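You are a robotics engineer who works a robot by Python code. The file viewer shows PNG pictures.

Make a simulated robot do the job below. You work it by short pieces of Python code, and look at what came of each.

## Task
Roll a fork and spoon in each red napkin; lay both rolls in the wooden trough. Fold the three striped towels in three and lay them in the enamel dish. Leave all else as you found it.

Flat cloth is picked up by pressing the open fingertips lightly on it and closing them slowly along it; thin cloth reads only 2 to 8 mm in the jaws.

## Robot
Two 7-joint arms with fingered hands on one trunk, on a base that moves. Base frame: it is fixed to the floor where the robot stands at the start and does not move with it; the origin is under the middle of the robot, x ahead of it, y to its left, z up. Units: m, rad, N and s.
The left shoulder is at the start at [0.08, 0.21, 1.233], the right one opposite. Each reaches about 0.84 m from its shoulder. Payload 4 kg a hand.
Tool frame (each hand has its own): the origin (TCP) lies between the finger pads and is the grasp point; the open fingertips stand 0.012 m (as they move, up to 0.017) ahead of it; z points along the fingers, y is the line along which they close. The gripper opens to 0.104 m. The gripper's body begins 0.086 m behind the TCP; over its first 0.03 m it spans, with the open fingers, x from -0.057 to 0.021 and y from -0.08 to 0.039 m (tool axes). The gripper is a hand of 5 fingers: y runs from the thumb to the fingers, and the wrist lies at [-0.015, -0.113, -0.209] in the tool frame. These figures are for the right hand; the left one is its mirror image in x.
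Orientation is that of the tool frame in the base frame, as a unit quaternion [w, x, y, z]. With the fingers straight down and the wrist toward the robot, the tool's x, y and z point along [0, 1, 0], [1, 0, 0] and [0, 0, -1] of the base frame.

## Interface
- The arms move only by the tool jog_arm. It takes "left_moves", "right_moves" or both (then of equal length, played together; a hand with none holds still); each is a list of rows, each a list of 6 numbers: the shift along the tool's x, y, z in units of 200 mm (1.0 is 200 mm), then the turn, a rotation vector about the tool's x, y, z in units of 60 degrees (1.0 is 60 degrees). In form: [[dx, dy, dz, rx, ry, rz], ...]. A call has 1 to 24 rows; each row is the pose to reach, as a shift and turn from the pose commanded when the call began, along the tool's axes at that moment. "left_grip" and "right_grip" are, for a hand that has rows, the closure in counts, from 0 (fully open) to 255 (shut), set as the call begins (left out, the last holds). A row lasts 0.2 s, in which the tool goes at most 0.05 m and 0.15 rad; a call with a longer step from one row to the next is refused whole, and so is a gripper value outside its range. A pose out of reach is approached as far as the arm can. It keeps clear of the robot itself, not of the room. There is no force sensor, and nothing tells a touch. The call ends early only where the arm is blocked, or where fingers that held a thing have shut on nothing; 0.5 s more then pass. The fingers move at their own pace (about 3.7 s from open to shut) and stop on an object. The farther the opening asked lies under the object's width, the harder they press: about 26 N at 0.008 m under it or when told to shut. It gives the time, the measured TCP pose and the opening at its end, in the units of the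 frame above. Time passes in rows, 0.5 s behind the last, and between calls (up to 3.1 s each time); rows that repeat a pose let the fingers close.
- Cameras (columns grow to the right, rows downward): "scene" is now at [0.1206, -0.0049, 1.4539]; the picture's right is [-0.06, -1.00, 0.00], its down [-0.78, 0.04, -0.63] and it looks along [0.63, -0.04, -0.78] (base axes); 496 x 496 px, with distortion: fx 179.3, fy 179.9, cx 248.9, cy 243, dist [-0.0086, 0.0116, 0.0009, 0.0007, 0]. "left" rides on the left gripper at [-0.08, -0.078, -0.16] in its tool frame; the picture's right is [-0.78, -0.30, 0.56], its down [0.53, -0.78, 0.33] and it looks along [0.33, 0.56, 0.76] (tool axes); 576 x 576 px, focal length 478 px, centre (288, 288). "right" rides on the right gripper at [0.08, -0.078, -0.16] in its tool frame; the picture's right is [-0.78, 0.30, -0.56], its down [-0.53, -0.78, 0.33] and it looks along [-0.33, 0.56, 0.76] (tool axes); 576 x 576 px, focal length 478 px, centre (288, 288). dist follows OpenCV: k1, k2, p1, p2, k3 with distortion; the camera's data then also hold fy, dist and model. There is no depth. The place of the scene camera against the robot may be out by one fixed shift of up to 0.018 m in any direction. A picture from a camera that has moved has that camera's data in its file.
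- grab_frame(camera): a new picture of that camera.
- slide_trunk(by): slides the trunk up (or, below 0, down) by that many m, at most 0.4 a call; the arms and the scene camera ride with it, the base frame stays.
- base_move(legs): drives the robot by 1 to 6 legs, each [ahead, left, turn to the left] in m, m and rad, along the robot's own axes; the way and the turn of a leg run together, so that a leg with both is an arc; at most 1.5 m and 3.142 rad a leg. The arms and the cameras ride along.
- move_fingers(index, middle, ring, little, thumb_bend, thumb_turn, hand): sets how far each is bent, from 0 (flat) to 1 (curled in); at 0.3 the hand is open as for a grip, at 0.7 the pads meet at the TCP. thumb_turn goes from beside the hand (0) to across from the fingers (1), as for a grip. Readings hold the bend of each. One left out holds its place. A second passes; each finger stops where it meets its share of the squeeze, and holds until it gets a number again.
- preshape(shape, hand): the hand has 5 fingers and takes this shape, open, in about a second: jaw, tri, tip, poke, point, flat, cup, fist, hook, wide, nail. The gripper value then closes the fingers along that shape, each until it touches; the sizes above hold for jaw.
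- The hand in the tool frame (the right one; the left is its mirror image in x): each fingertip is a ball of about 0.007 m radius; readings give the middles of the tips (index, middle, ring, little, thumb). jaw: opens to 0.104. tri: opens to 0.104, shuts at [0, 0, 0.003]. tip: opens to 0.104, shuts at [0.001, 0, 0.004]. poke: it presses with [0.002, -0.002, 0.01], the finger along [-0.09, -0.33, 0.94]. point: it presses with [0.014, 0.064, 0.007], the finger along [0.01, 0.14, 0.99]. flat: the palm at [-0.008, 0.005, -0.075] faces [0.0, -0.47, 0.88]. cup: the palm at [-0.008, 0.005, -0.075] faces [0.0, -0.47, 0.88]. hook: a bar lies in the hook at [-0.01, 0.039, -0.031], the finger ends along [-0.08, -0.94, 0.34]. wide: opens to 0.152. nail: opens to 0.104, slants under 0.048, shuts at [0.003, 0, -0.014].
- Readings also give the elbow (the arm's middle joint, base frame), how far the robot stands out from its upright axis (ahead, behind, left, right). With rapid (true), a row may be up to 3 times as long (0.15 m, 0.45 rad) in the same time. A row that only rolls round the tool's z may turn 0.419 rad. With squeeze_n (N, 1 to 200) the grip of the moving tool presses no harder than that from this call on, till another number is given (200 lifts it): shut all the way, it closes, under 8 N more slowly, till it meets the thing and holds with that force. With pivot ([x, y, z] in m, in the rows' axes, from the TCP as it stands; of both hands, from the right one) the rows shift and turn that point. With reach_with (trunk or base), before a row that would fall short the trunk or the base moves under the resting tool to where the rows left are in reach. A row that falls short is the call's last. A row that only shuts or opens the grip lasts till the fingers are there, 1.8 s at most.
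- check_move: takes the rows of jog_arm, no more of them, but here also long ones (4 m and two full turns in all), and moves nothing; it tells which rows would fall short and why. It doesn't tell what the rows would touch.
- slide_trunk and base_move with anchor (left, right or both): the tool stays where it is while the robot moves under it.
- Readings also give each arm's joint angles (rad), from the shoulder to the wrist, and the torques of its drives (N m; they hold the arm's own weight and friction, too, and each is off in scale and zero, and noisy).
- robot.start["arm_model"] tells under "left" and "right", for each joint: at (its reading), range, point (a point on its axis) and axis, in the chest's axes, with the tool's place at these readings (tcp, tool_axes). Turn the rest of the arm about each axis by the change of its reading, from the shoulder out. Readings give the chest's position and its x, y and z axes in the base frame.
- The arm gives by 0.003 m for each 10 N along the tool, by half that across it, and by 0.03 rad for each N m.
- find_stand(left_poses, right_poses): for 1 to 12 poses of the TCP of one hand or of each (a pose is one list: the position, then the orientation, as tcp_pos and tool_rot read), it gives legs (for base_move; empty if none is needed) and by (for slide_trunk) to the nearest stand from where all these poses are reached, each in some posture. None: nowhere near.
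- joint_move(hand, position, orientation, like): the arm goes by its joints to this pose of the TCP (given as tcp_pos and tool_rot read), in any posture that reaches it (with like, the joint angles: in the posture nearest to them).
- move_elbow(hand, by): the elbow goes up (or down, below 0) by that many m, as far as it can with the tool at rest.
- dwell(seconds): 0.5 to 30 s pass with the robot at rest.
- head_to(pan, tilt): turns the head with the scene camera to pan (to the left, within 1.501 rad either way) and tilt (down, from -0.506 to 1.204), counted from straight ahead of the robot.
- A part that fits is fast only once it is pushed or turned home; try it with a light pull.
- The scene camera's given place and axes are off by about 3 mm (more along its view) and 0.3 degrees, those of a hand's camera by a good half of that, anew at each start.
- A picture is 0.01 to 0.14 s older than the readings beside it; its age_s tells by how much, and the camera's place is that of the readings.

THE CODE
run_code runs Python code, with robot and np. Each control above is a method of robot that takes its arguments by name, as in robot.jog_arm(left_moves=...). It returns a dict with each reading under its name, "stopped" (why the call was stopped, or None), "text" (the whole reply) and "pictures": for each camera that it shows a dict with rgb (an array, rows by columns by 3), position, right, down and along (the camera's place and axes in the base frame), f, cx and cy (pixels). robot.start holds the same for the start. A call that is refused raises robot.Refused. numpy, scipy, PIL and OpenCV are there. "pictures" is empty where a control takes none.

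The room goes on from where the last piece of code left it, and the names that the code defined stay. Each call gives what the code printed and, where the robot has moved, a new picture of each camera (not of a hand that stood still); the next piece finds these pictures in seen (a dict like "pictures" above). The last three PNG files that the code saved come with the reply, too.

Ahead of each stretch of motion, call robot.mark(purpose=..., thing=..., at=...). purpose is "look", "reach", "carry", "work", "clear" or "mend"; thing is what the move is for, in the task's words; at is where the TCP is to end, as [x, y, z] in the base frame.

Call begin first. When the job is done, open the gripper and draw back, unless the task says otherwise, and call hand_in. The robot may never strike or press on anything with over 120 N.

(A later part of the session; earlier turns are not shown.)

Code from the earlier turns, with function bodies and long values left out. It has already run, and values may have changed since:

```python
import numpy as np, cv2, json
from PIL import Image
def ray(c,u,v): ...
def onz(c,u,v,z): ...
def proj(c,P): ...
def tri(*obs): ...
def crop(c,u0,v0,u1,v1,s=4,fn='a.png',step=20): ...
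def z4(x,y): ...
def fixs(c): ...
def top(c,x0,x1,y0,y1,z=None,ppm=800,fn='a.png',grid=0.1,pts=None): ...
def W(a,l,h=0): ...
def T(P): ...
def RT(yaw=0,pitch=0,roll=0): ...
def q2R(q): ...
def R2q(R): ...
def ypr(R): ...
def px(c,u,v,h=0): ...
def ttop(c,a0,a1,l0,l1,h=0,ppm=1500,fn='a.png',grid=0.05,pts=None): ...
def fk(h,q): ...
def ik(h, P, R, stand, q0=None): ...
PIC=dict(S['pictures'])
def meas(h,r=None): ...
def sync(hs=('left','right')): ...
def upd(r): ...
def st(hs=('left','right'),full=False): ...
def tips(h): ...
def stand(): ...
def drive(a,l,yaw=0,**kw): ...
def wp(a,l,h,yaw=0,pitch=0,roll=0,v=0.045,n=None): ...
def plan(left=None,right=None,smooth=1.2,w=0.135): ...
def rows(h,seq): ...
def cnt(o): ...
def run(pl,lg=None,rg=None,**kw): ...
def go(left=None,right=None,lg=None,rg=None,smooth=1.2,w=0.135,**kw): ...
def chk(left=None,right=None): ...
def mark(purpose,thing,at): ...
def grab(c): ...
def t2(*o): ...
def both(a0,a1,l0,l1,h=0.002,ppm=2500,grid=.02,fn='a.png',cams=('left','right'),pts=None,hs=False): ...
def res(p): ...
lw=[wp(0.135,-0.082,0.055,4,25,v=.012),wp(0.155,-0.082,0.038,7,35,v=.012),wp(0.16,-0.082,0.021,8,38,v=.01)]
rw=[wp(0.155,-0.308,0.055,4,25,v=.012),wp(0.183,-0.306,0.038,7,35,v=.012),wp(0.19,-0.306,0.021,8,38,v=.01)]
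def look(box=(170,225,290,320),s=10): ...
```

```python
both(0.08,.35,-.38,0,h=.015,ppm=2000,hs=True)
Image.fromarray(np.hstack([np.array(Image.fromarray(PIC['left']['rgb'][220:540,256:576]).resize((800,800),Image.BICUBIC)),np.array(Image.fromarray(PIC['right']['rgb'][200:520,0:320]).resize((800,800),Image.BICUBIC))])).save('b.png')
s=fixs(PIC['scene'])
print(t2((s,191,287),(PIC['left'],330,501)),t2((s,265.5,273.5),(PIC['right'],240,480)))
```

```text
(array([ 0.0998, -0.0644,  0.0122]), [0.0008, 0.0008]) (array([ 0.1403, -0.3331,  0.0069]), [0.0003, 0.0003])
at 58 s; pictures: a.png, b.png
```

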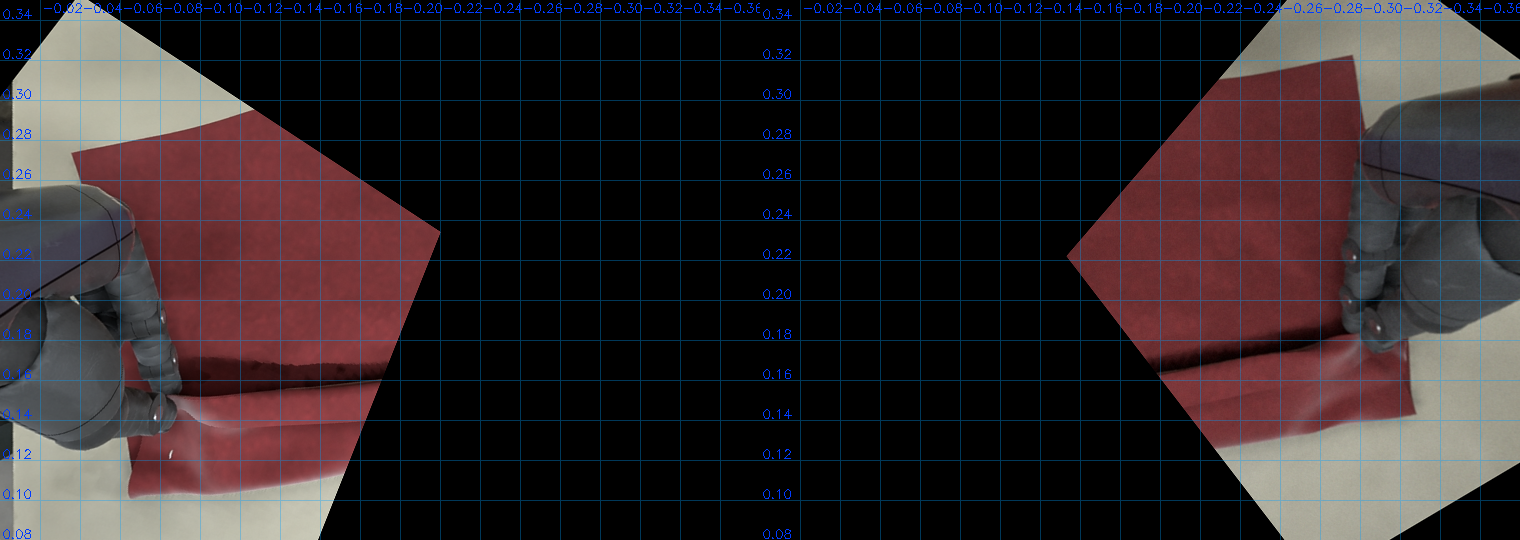

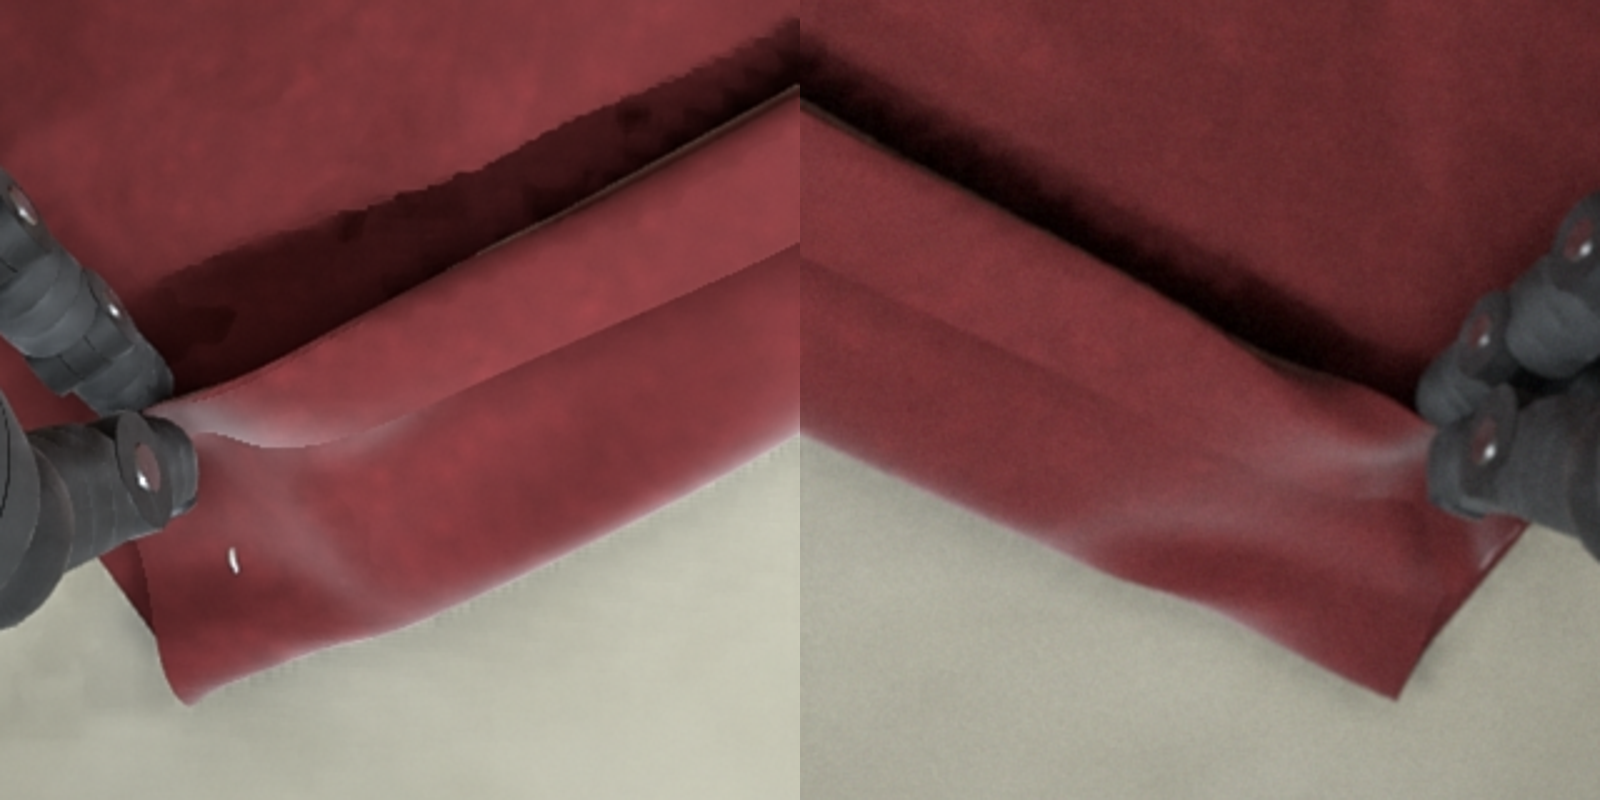

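```python
mark('clear','red napkin',(0.16,-0.07,0.07))
lw=[wp(0.166,-0.083,0.023,8,38,n=4),wp(0.175,-0.08,0.045,8,30,v=.012),wp(0.14,-0.05,0.08,8,0)]
rw=[wp(0.196,-0.307,0.025,8,38,n=4),wp(0.205,-0.31,0.047,8,30,v=.012),wp(0.16,-0.32,0.08,8,0)]
go(lw,rw,0.05,0.05);st()
look()
```

```text
left at [ 0.1392 -0.05    0.0805] [ 8.   0.  -0.3] err mm [-0.8 -0.   0.5] open 0.0517 elb [-0.19  0.03  0.09]
right at [ 0.1592 -0.3201  0.0805] [ 8.  -0.1 -0.1] err mm [-0.8 -0.1  0.5] open 0.051 elb [-0.1  -0.56  0.14]
t 61.7
at 62 s; pictures: scene, right, left, c.png
```

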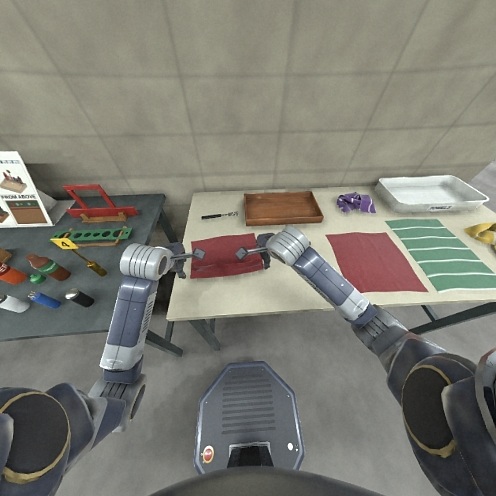

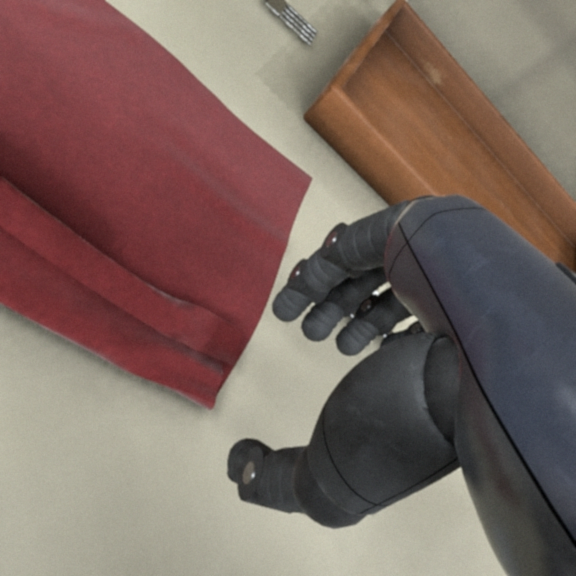

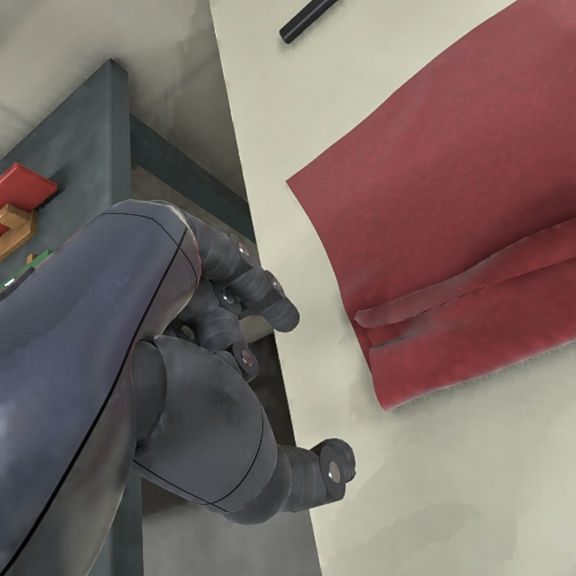

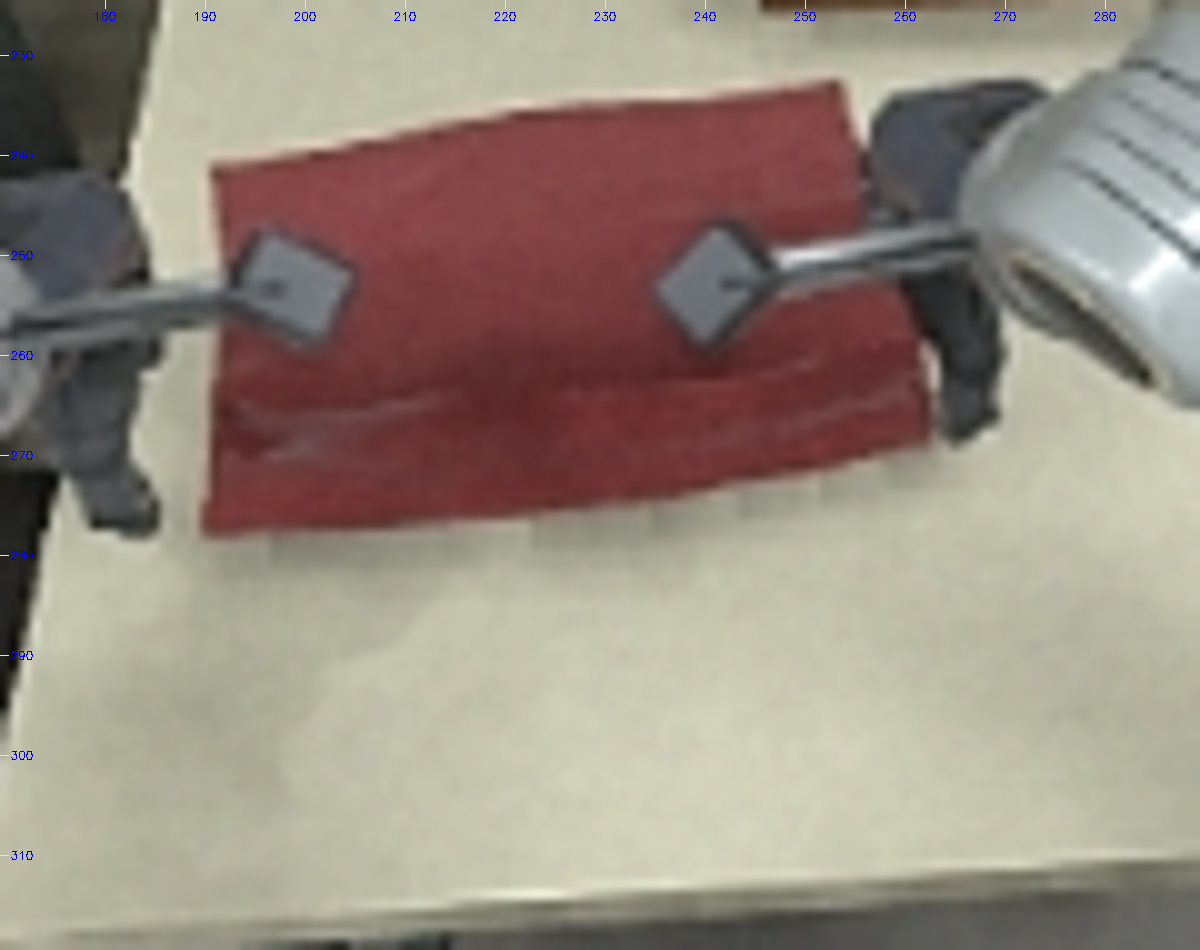

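```python
both(0.1,.37,-.38,0,h=.012,ppm=2000,hs=True)
Image.fromarray(np.hstack([np.array(Image.fromarray(PIC['left']['rgb'][180:440,316:576]).resize((780,780),Image.BICUBIC)),np.array(Image.fromarray(PIC['right']['rgb'][160:420,0:260]).resize((780,780),Image.BICUBIC))])).save('b.png')
s=fixs(PIC['scene'])
print(t2((s,190,278),(PIC['left'],386,410)),t2((s,263,269),(PIC['right'],213,408)),px(PIC['left'],286,181,.001),px(PIC['right'],312,178,.001))
```

```text
(array([ 0.1325, -0.0581,  0.016 ]), [0.0005, 0.0005]) (array([ 0.1612, -0.3266,  0.0054]), [0.0008, 0.0008]) [ 0.3168 -0.0301  0.001 ] [ 0.3545 -0.3044  0.001 ]
at 62 s; pictures: a.png, b.png
```

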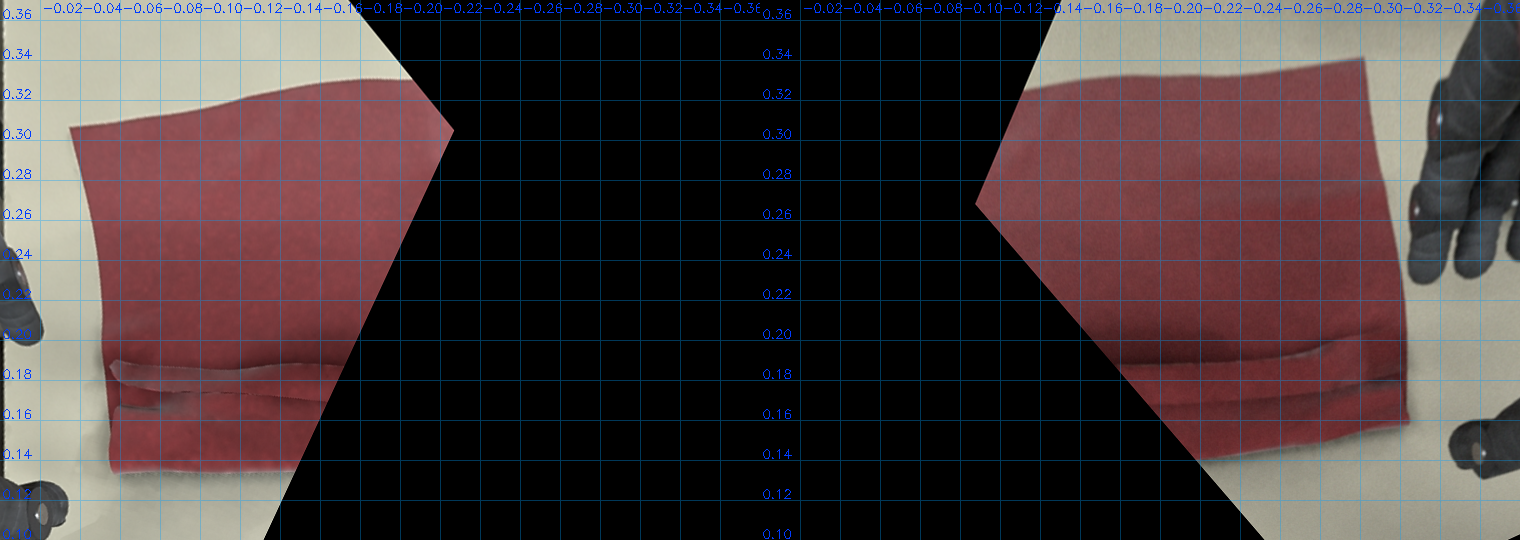

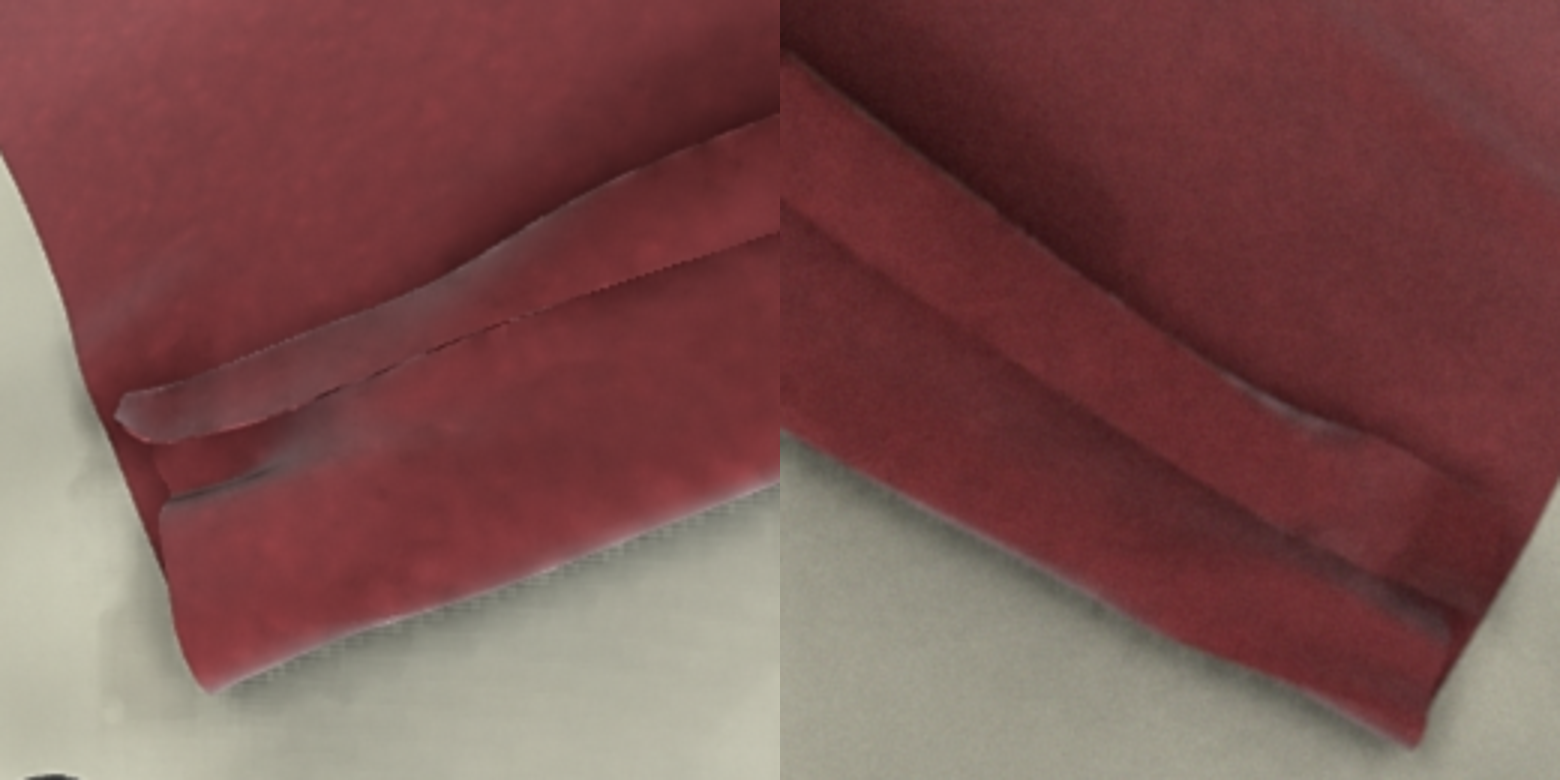

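```python
sd=stand()
for h,l in (('left',-0.16),('right',-0.21)):
  for a,hh in ((0.10,0.06),(0.14,0.06),(0.10,0.12)):
    out=[]
    for p in (-90,-75,-60,50,60,70,80):
        q,e=ik(h,W(a,l,hh),RT(0,p),sd);out.append((p,round(float(e),2)))
    print(h,a,hh,out)
chk([wp(0.08,-0.04,0.08,0,-60),wp(0.12,-0.16,0.055,0,-60)],[wp(0.16,-0.42,0.08,0,0)]*2)
chk([wp(0.08,-0.04,0.08,0,-60)]*2,[wp(0.166,-0.205,0.014,4,0),wp(0.12,-0.205,0.055,0,70)])
chk([wp(0.08,-0.04,0.08,0,-60),wp(0.08,-0.04,0.08,0,-60),wp(0.12,-0.155,0.055,0,-60)],[wp(0.166,-0.205,0.014,4,0),wp(0.12,-0.205,0.055,0,60),wp(0.12,-0.205,0.055,0,60)])
```

```text
left 0.1 0.06 [(-90, 0.0), (-75, 0.0), (-60, 0.0), (50, 0.0), (60, 0.0), (70, 0.0), (80, 0.0)]
left 0.14 0.06 [(-90, 0.0), (-75, 0.0), (-60, 0.0), (50, 0.0), (60, 0.0), (70, 0.0), (80, 0.04)]
left 0.1 0.12 [(-90, 0.0), (-75, 0.0), (-60, 0.0), (50, 0.0), (60, 0.0), (70, 0.0), (80, 0.0)]
right 0.1 0.06 [(-90, 0.0), (-75, 0.0), (-60, 0.0), (50, 0.0), (60, 0.0), (70, 0.0), (80, 0.0)]
right 0.14 0.06 [(-90, 0.0), (-75, 0.0), (-60, 0.0), (50, 0.0), (60, 0.0), (70, 0.02), (80, 0.25)]
right 0.1 0.12 [(-90, 0.0), (-75, 0.0), (-60, 0.0), (50, 0.0), (60, 0.0), (70, 0.0), (80, 0.0)]
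12 rows: every row is in reach
left fingertips at the last pose, as now bent (base frame): [[0.616, 0.188, 0.932], [0.553, 0.189, 0.927], [0.542, 0.204, 0.929], [0.535, 0.214, 0.931], [0.583, 0.184, 0.877]]
right fingertips at the last pose, as now bent (base frame): [[0.698, -0.058, 0.927], [0.699, -0.075, 0.928], [0.702, -0.092, 0.932], [0.706, -0.107, 0.944], [0.632, -0.072, 0.928]]
19 rows: every row is in reach
left fingertips at the last pose, as now bent (base frame): [[0.562, 0.302, 0.957], [0.499, 0.304, 0.952], [0.488, 0.319, 0.954], [0.481, 0.329, 0.956], [0.529, 0.298, 0.902]]
right fingertips at the last pose, as now bent (base frame): [[0.608, 0.147, 0.874], [0.61, 0.131, 0.875], [0.616, 0.114, 0.875], [0.629, 0.101, 0.878], [0.587, 0.139, 0.937]]
20 rows: every row is in reach
left fingertips at the last pose, as now bent (base frame): [[0.615, 0.192, 0.932], [0.552, 0.194, 0.927], [0.541, 0.209, 0.929], [0.534, 0.219, 0.931], [0.582, 0.189, 0.877]]
right fingertips at the last pose, as now bent (base frame): [[0.614, 0.148, 0.876], [0.615, 0.131, 0.877], [0.621, 0.115, 0.878], [0.634, 0.101, 0.882], [0.582, 0.138, 0.934]]
at 62 s; pictures: scene
```

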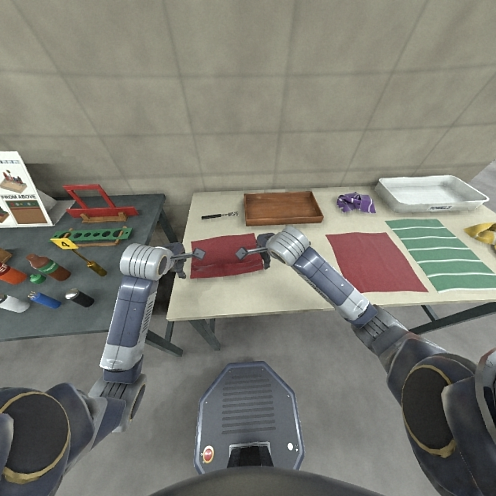

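```python
mark('reach','napkin roll',(0.166,-0.203,0.014))
upd(robot.preshape(shape='jaw',hand='left'))
lw=[wp(0.08,-0.03,0.085,0,-40),wp(0.07,-0.04,0.075,0,-60),wp(0.07,-0.04,0.075,0,-60)]
rw=[wp(0.163,-0.28,0.07,6,0),wp(0.165,-0.203,0.045,4,-2),wp(0.165,-0.203,0.0135,4,-2,v=.012)]
go(lw,rw,0.05,0.06);st(full=True)
look()
```

```text
left at [ 0.069  -0.0405  0.0757] [  0.3 -59.9  -0.2] err mm [-1.  -0.5  0.7] open 0.0498 elb [-0.44  0.06  0.18]
   q [-0.433, -0.771, 0.129, 1.941, 0.658, 0.599, -0.515] 
   tq [0.6, -4.6, 0.8, 9.23, -0.23, 1.16, -0.05] 
   bend [0.51, 0.51, 0.5, 0.51, 0.51, 1.0] 
   tips [[0.0893, -0.0458, 0.1012], [0.0882, -0.0292, 0.102], [0.0851, -0.0135, 0.1046], [0.0757, 0.0023, 0.1111], [0.0556, -0.0406, 0.046]]
right at [ 0.1636 -0.203   0.0139] [ 4.  -2.3 -0.2] err mm [-1.4 -0.   0.4] open 0.058 elb [-0.06 -0.5   0.14]
   q [0.148, 0.663, -1.236, 1.578, 0.035, -1.447, 1.061] 
   tq [-0.04, 8.9, 2.92, 4.73, -0.76, 0.47, -0.02] 
   bend [0.47, 0.47, 0.47, 0.47, 0.49, 1.0] 
   tips [[0.1999, -0.1944, 0.011], [0.201, -0.2113, 0.0116], [0.204, -0.2281, 0.0152], [0.2049, -0.2422, 0.0271], [0.1269, -0.2053, 0.0091]]
t 66.8
at 67 s; pictures: scene, right, left, c.png
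```

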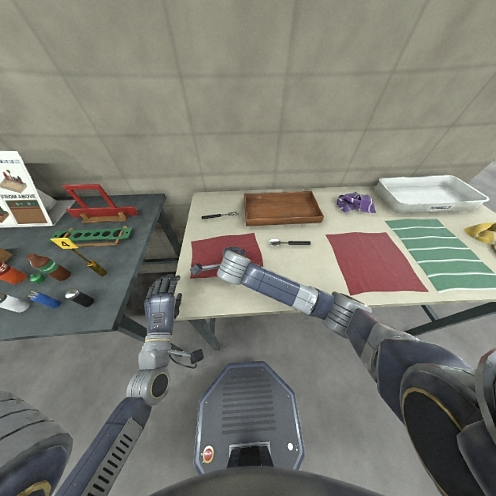

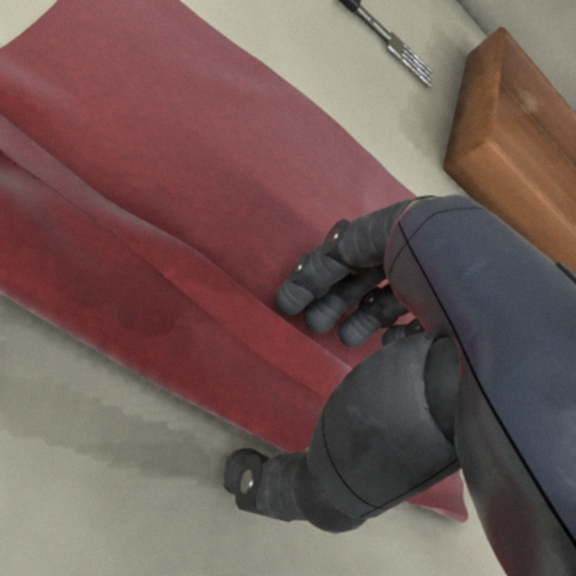

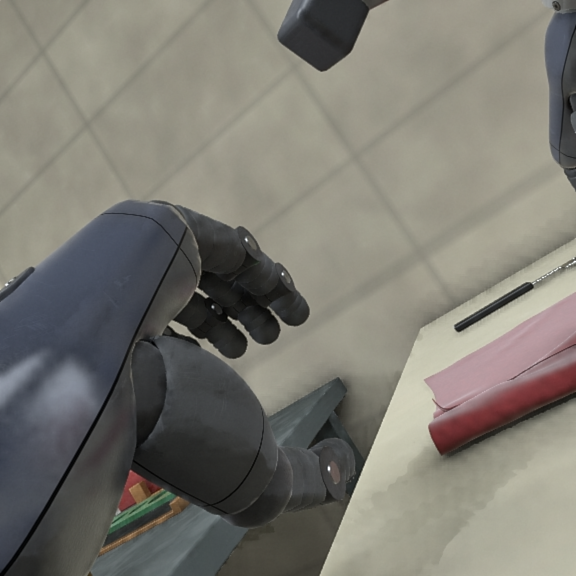

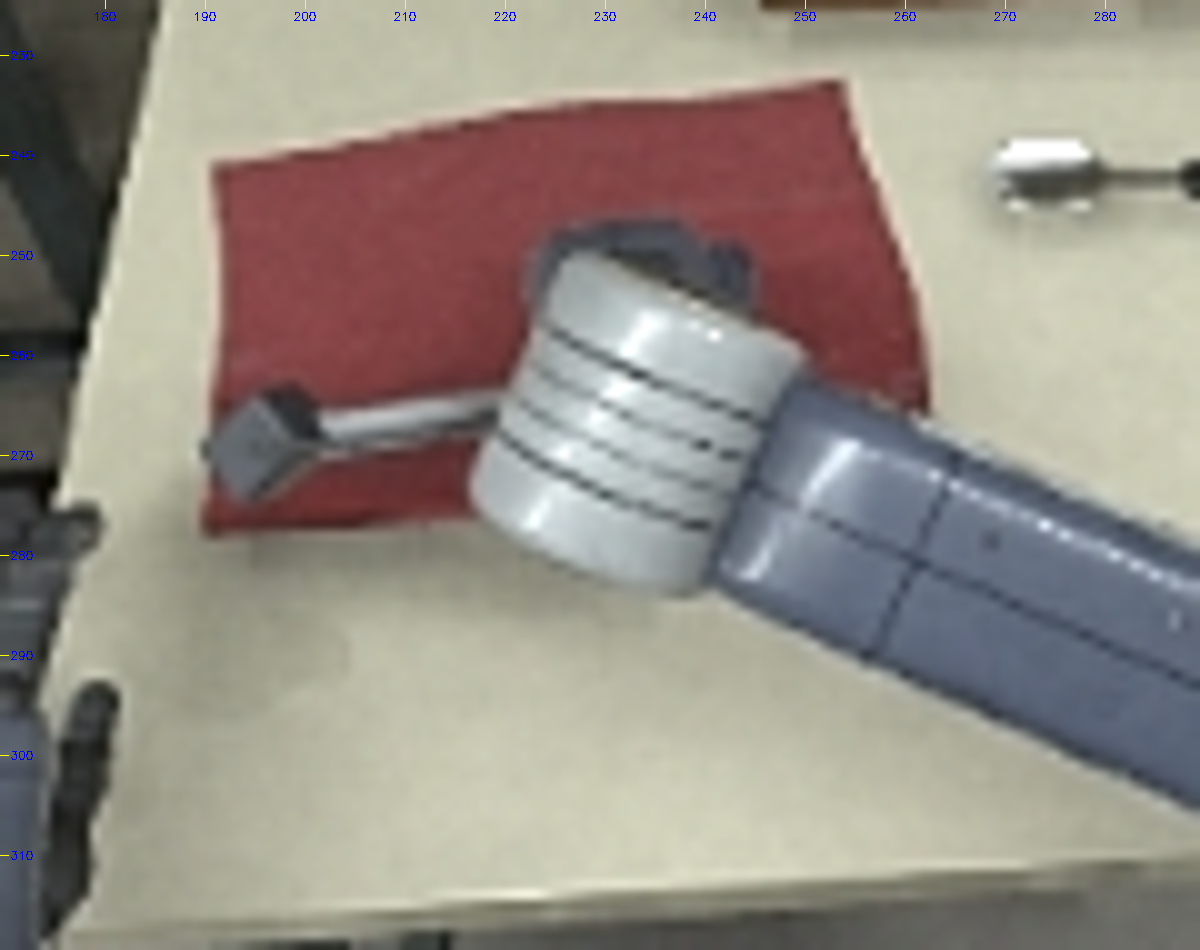

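```python
mark('work','napkin roll',(0.167,-0.203,0.0115))
go(right=[wp(0.168,-0.203,0.0115,4,-1.5,n=2),wp(0.168,-0.203,0.0115,4,-1.5,n=6)],rg=0,squeeze_n=12);st(('right',),full=True)
crop(grab('left'),380,280,576,480,4,'b.png')
```

```text
right at [ 0.1669 -0.203   0.0138] [ 4.  -1.7 -0.1] err mm [-1.1  0.   2.3] open 0.0255 elb [-0.06 -0.5   0.14]
   q [0.143, 0.672, -1.225, 1.564, 0.052, -1.442, 1.052] 
   tq [0.29, 7.74, 2.46, 3.56, -0.46, 0.25, 0.02] 
   bend [0.61, 0.61, 0.66, 0.66, 0.58, 1.0] 
   tips [[0.1866, -0.1955, 0.0104], [0.1867, -0.2127, 0.0109], [0.1818, -0.2294, 0.0144], [0.1839, -0.2449, 0.0257], [0.143, -0.2048, 0.0094]]
t 69.2
at 70 s; pictures: scene, right, b.png
```

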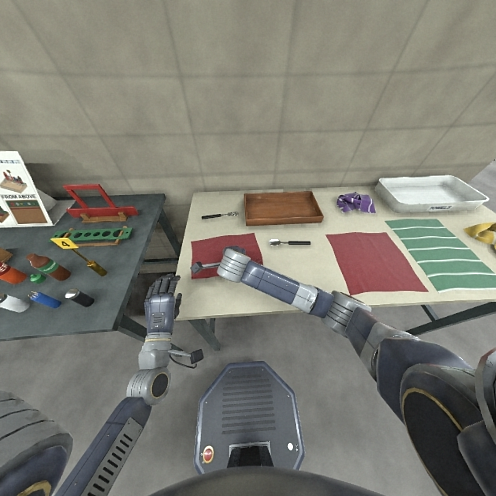

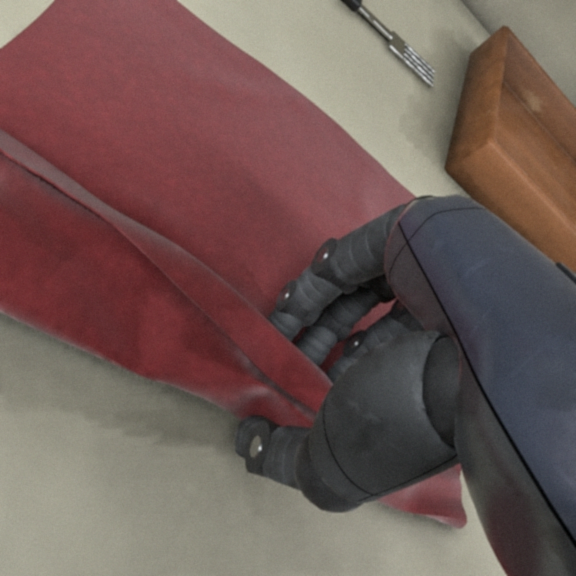

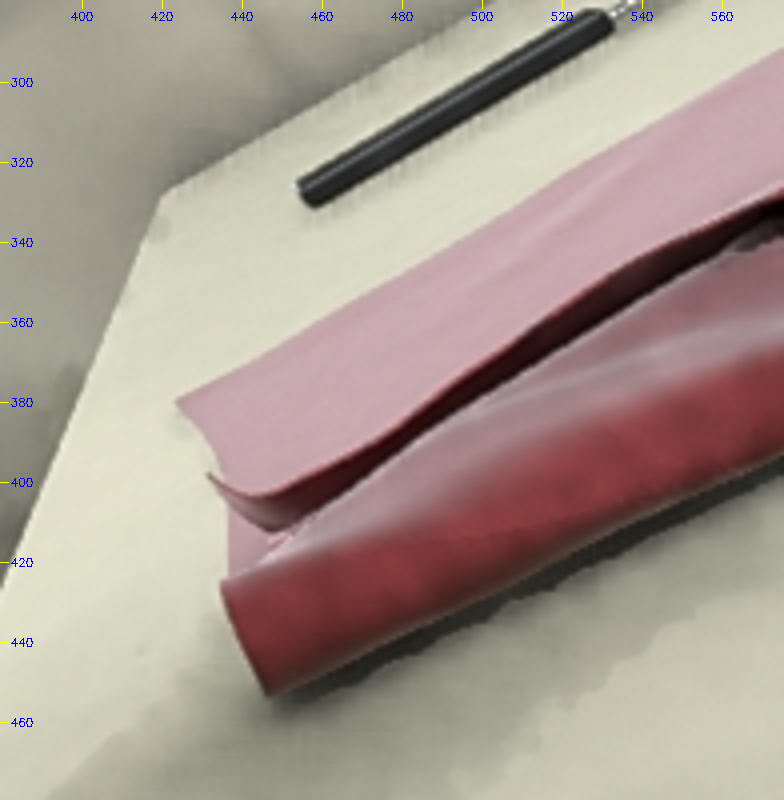

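```python
mark('work','napkin roll',(0.125,-0.205,0.052))
rw=[wp(0.168,-0.203,0.028,4,25,v=.01),wp(0.15,-0.204,0.044,3,50,v=.012),wp(0.125,-0.205,0.052,2,68,v=.012)]
chk(right=rw)
go(right=rw,w=.1);st(('right',),full=True)
crop(grab('left'),300,150,576,480,3,'b.png');look()
```

```text
11 rows: every row is in reach
right fingertips at the last pose, as now bent (base frame): [[0.609, 0.148, 0.884], [0.611, 0.131, 0.884], [0.615, 0.114, 0.892], [0.629, 0.101, 0.895], [0.594, 0.14, 0.924]]
STOPPED stopped in row 9 (right hand): the held thing left the tool; the commanded pose is now the measured one time: 73.5
left_tcp_pos: [0.533, 0.299, 0.9266]
left_tool_rot: [0.332, 0.575, 0.648, 0.373]
left_opening: 0.0498
left_shape: jaw
left_bend: [0.51, 0.51, 0.5, 0.51, 0.51, 1.0]
left_fingertips: [[-0.0054, 0.0322, 0.0048], [0.0112, 0.0324, 0.0034], [0.0269, 0.0331, -0.0005], [0.0427, 0.0341, -0.0119], [0.0, -0.0324, 0.0033]]
left_joint angles: [-0.433, -0.773, 0.129, 1.941, 0.658, 0.599, -0.515]
left_joint torques: [-0.03, -4.17, 1.42, 9.35, -0.24, 1.14, 0.05]
left_elbow: [0.014, 0.34, 1.031]
right_tcp_pos: [0.6373, 0.1464, 0.8891]
right_tool_rot: [-0.223, 0.601, 0.72, -0.266]
right_opening: 0.0

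resynced
right at [ 0.1553 -0.2037  0.0381] [ 3.7 40.6  0.1] err mm [0. 0. 0.] open 0.0 elb [ 0.01 -0.44  0.21]
   q [-0.115, 1.012, -0.871, 0.97, 0.759, -1.766, 0.75] 
   tq [0.13, 13.93, 2.87, 3.89, 0.16, -0.03, -0.01] 
   bend [0.69, 0.71, 0.71, 0.72, 0.7, 1.0] 
   tips [[0.1565, -0.1973, 0.0297], [0.1562, -0.214, 0.0322], [0.1579, -0.2317, 0.0376], [0.1672, -0.2454, 0.0455], [0.1475, -0.2045, 0.041]]
t 73.5
at 73 s; pictures: scene, right, b.png, c.png
```

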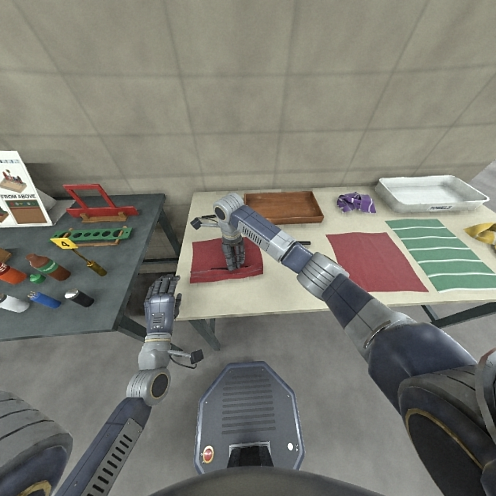

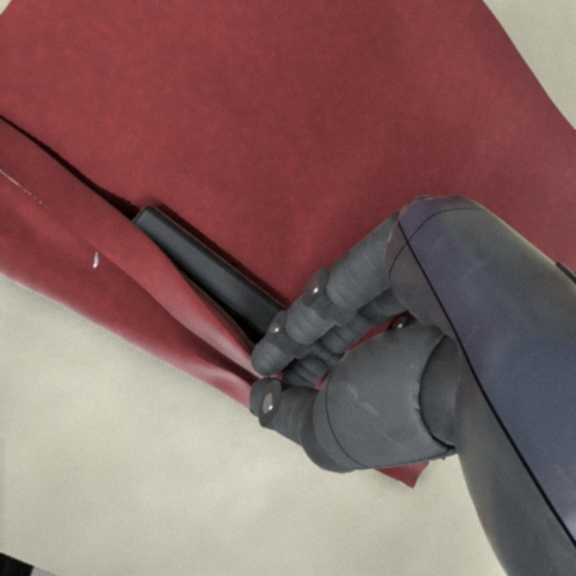

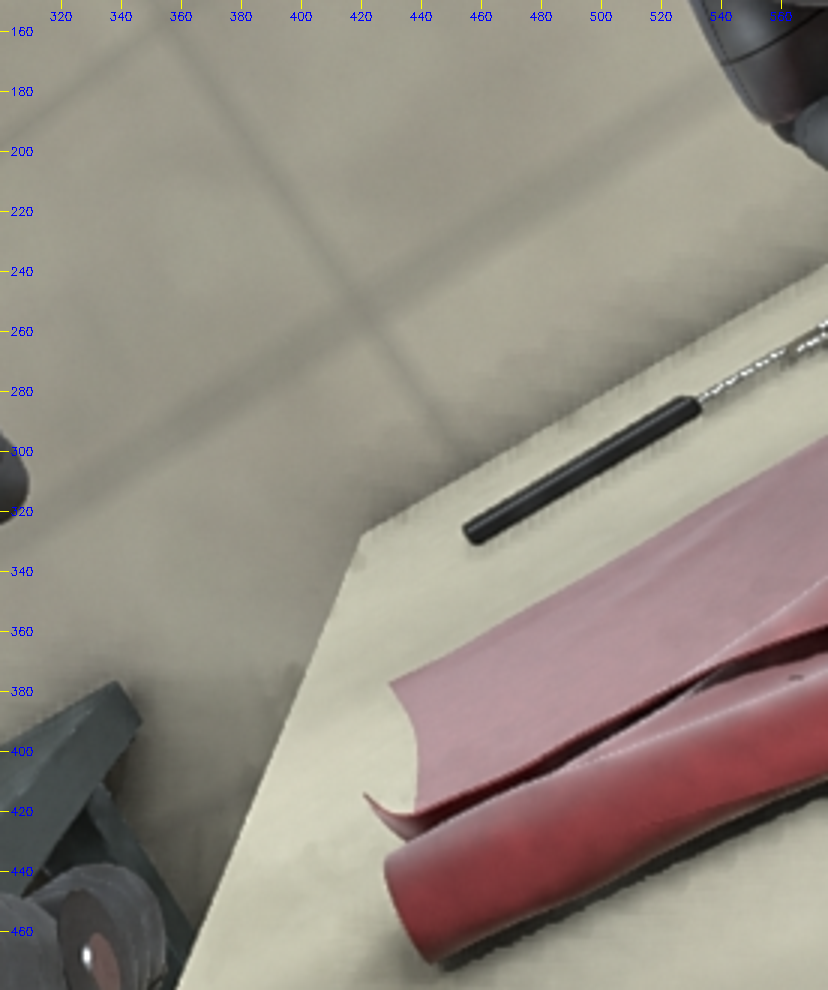

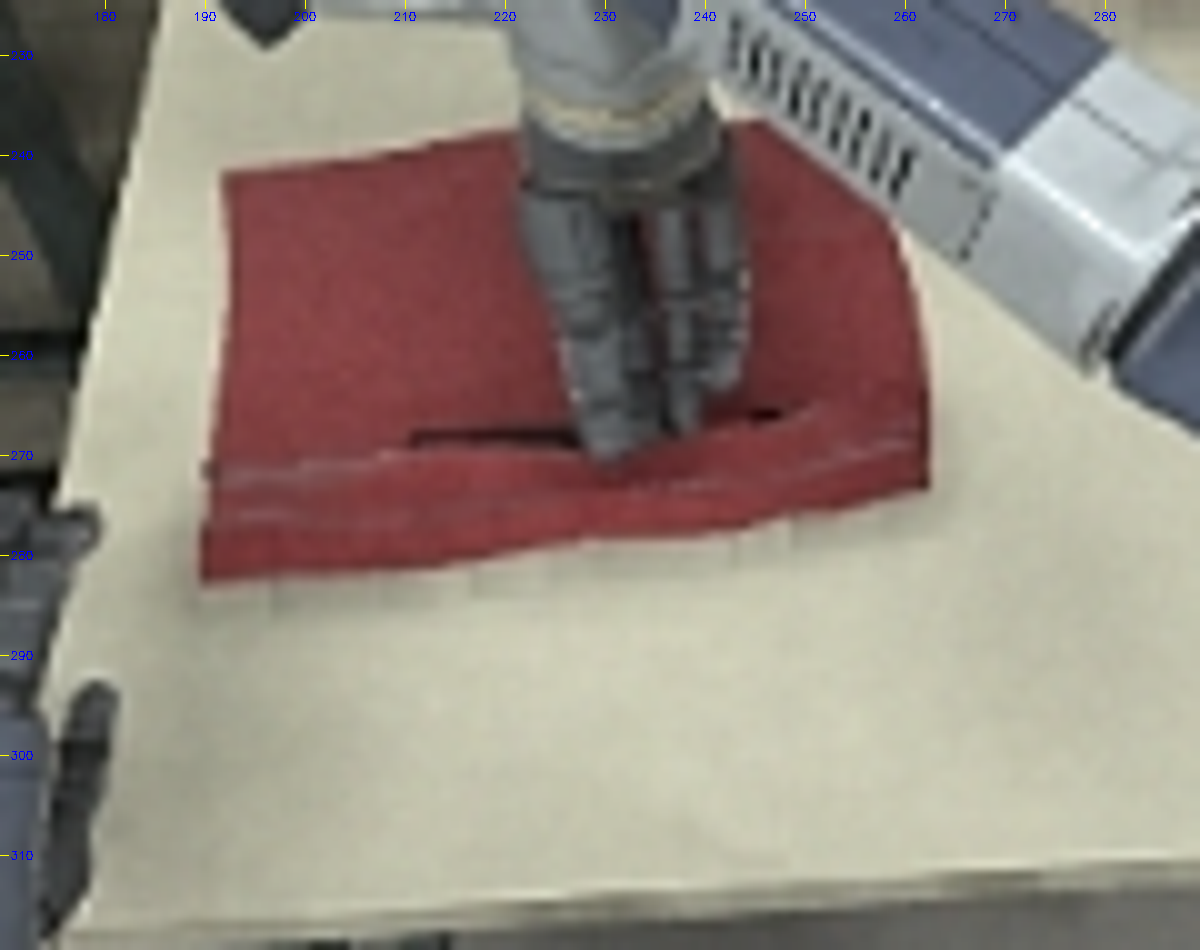

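```python
crop(grab('right'),0,100,460,500,3,'b.png');ttop(PIC['right'],0.08,.37,-.38,0,h=.01,ppm=2500,grid=.02,fn='a.png',pts=tips('right'));crop(grab('left'),400,330,576,490,6,'c.png')
```

```text
at 73 s; pictures: b.png, a.png, c.png
```

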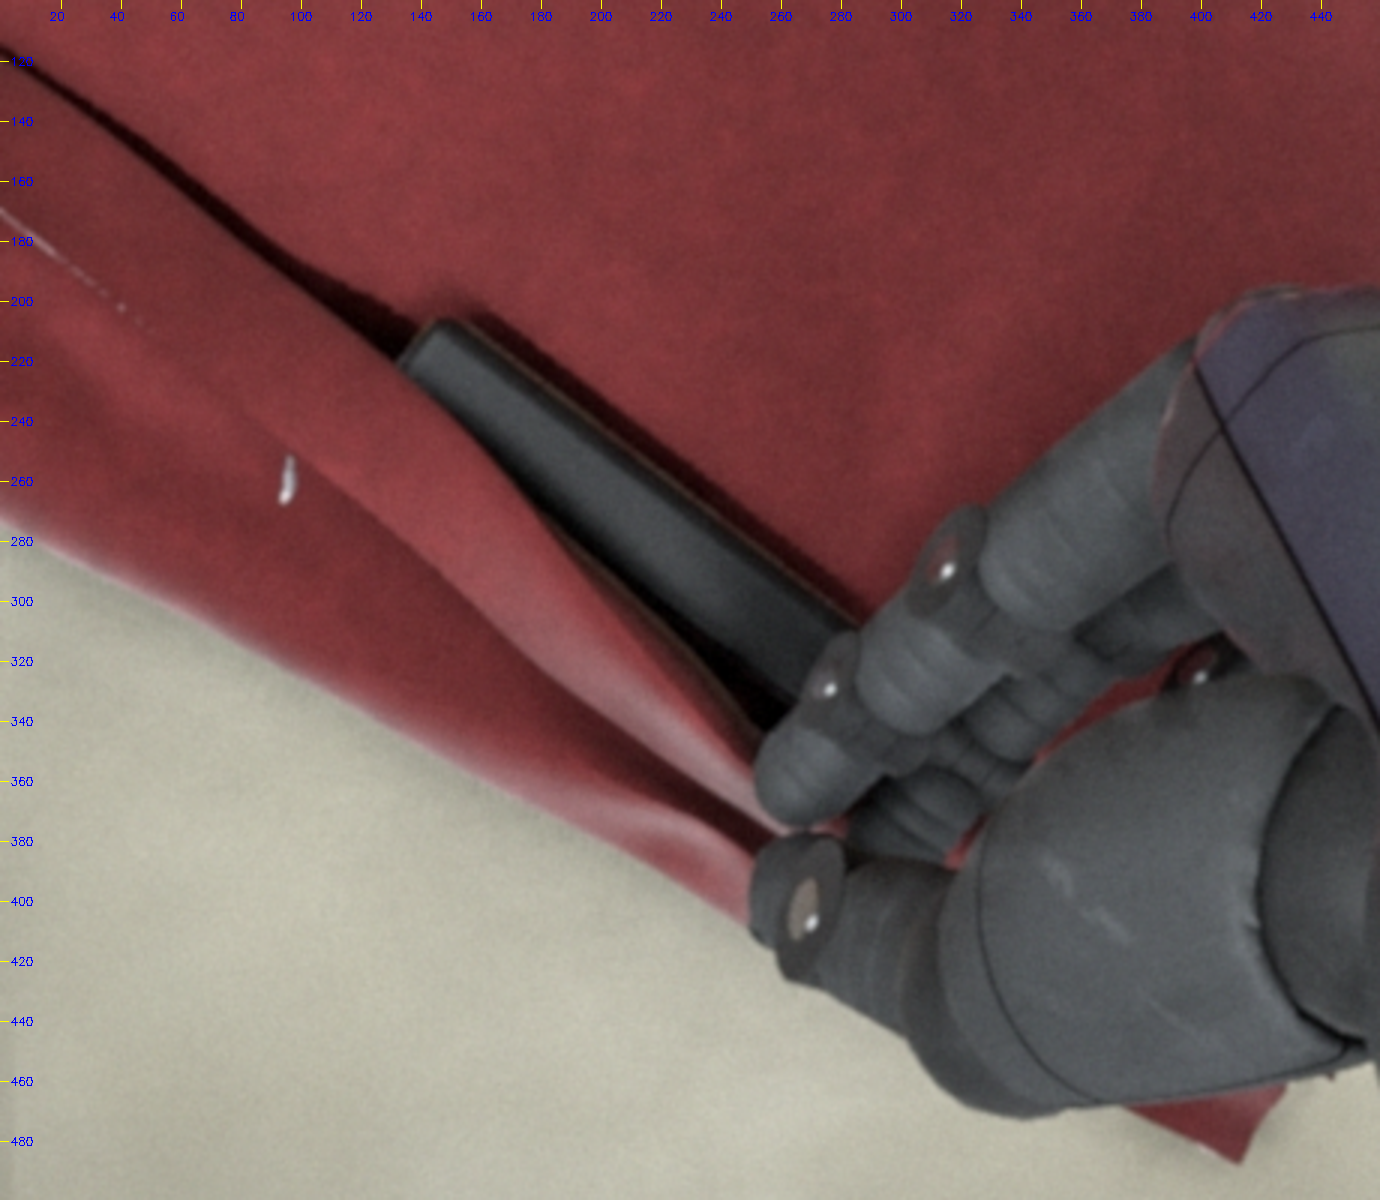

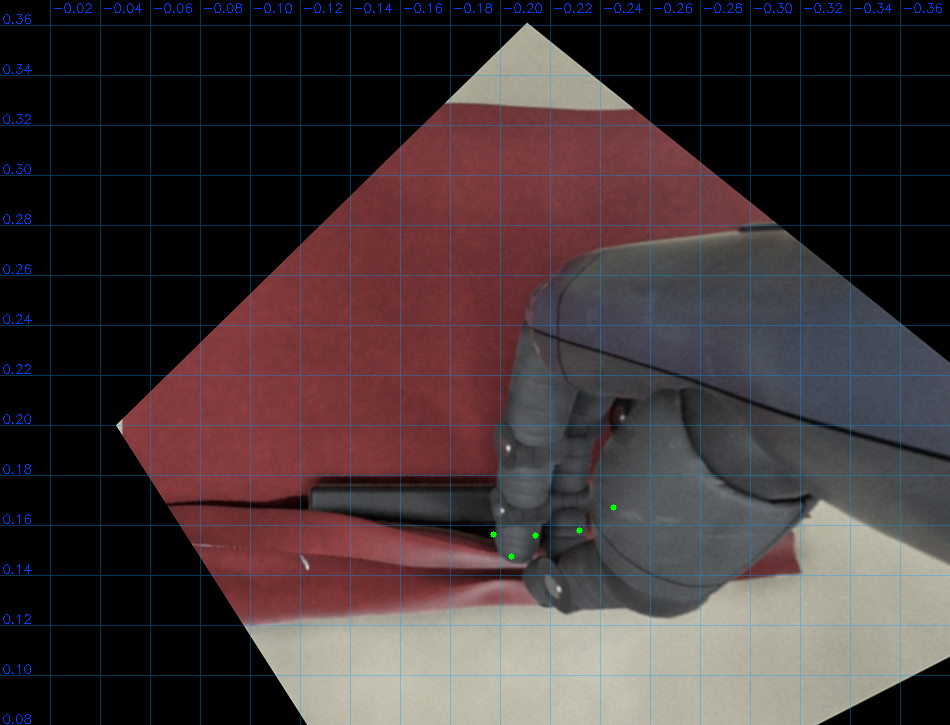

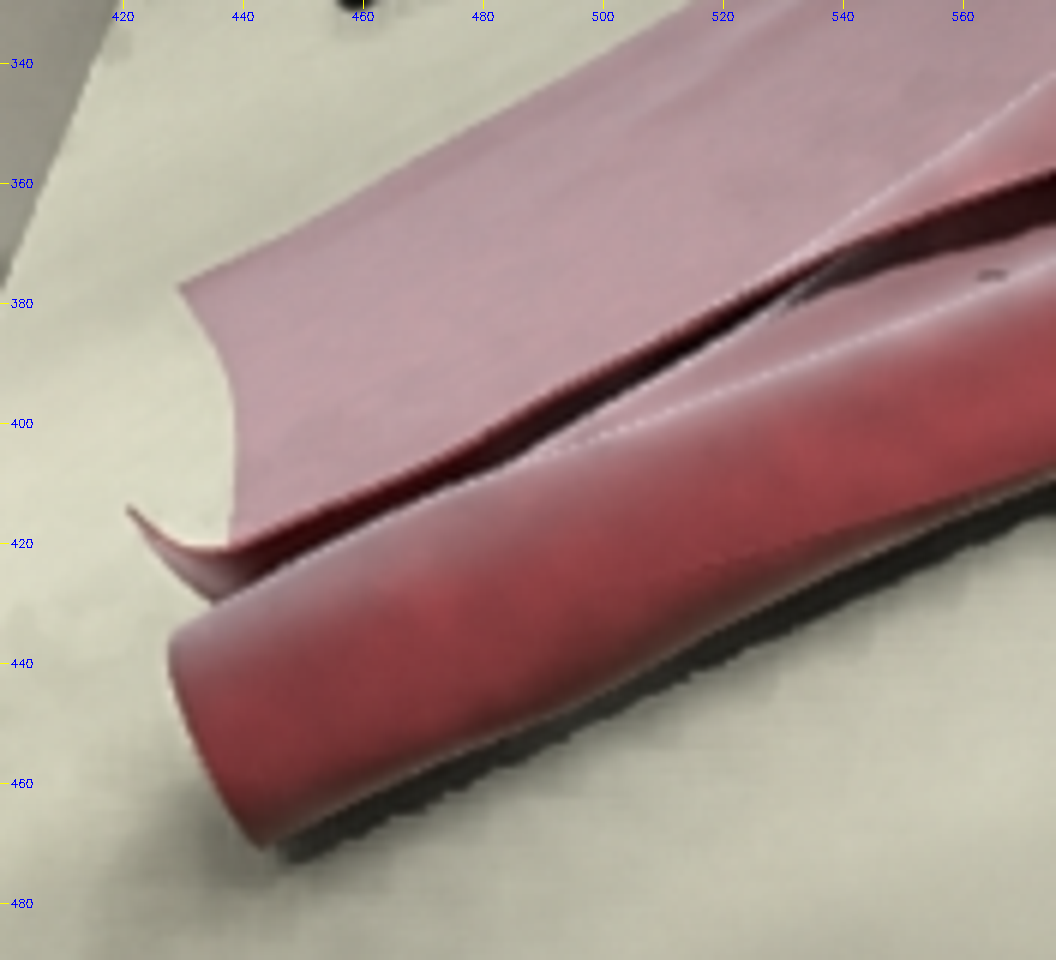

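```python
mark('mend','red napkin',(0.186,-0.203,0.028))
go(right=[wp(0.172,-0.203,0.036,3,44,v=.008),wp(0.187,-0.203,0.028,3,48,v=.008)]);st(('right',),full=True)
crop(grab('right'),0,100,460,540,2,'b.png');crop(grab('left'),400,310,576,490,5,'a.png');look()
```

```text
right at [ 0.1866 -0.2026  0.0282] [ 3.2 48.   0.2] err mm [-0.4  0.4  0.2] open 0.0 elb [ 0.03 -0.4   0.25]
   q [-0.251, 1.162, -0.812, 0.515, 0.833, -1.695, 0.565] 
   tq [-0.16, 15.54, 1.82, 3.84, 0.19, -0.1, -0.03] 
   bend [0.7, 0.71, 0.71, 0.71, 0.7, 1.0] 
   tips [[0.1848, -0.1967, 0.0242], [0.186, -0.2142, 0.0234], [0.1909, -0.2299, 0.0247], [0.2005, -0.2438, 0.032], [0.1792, -0.2039, 0.0301]]
t 75.2
at 78 s; pictures: scene, right, b.png, a.png, c.png
```

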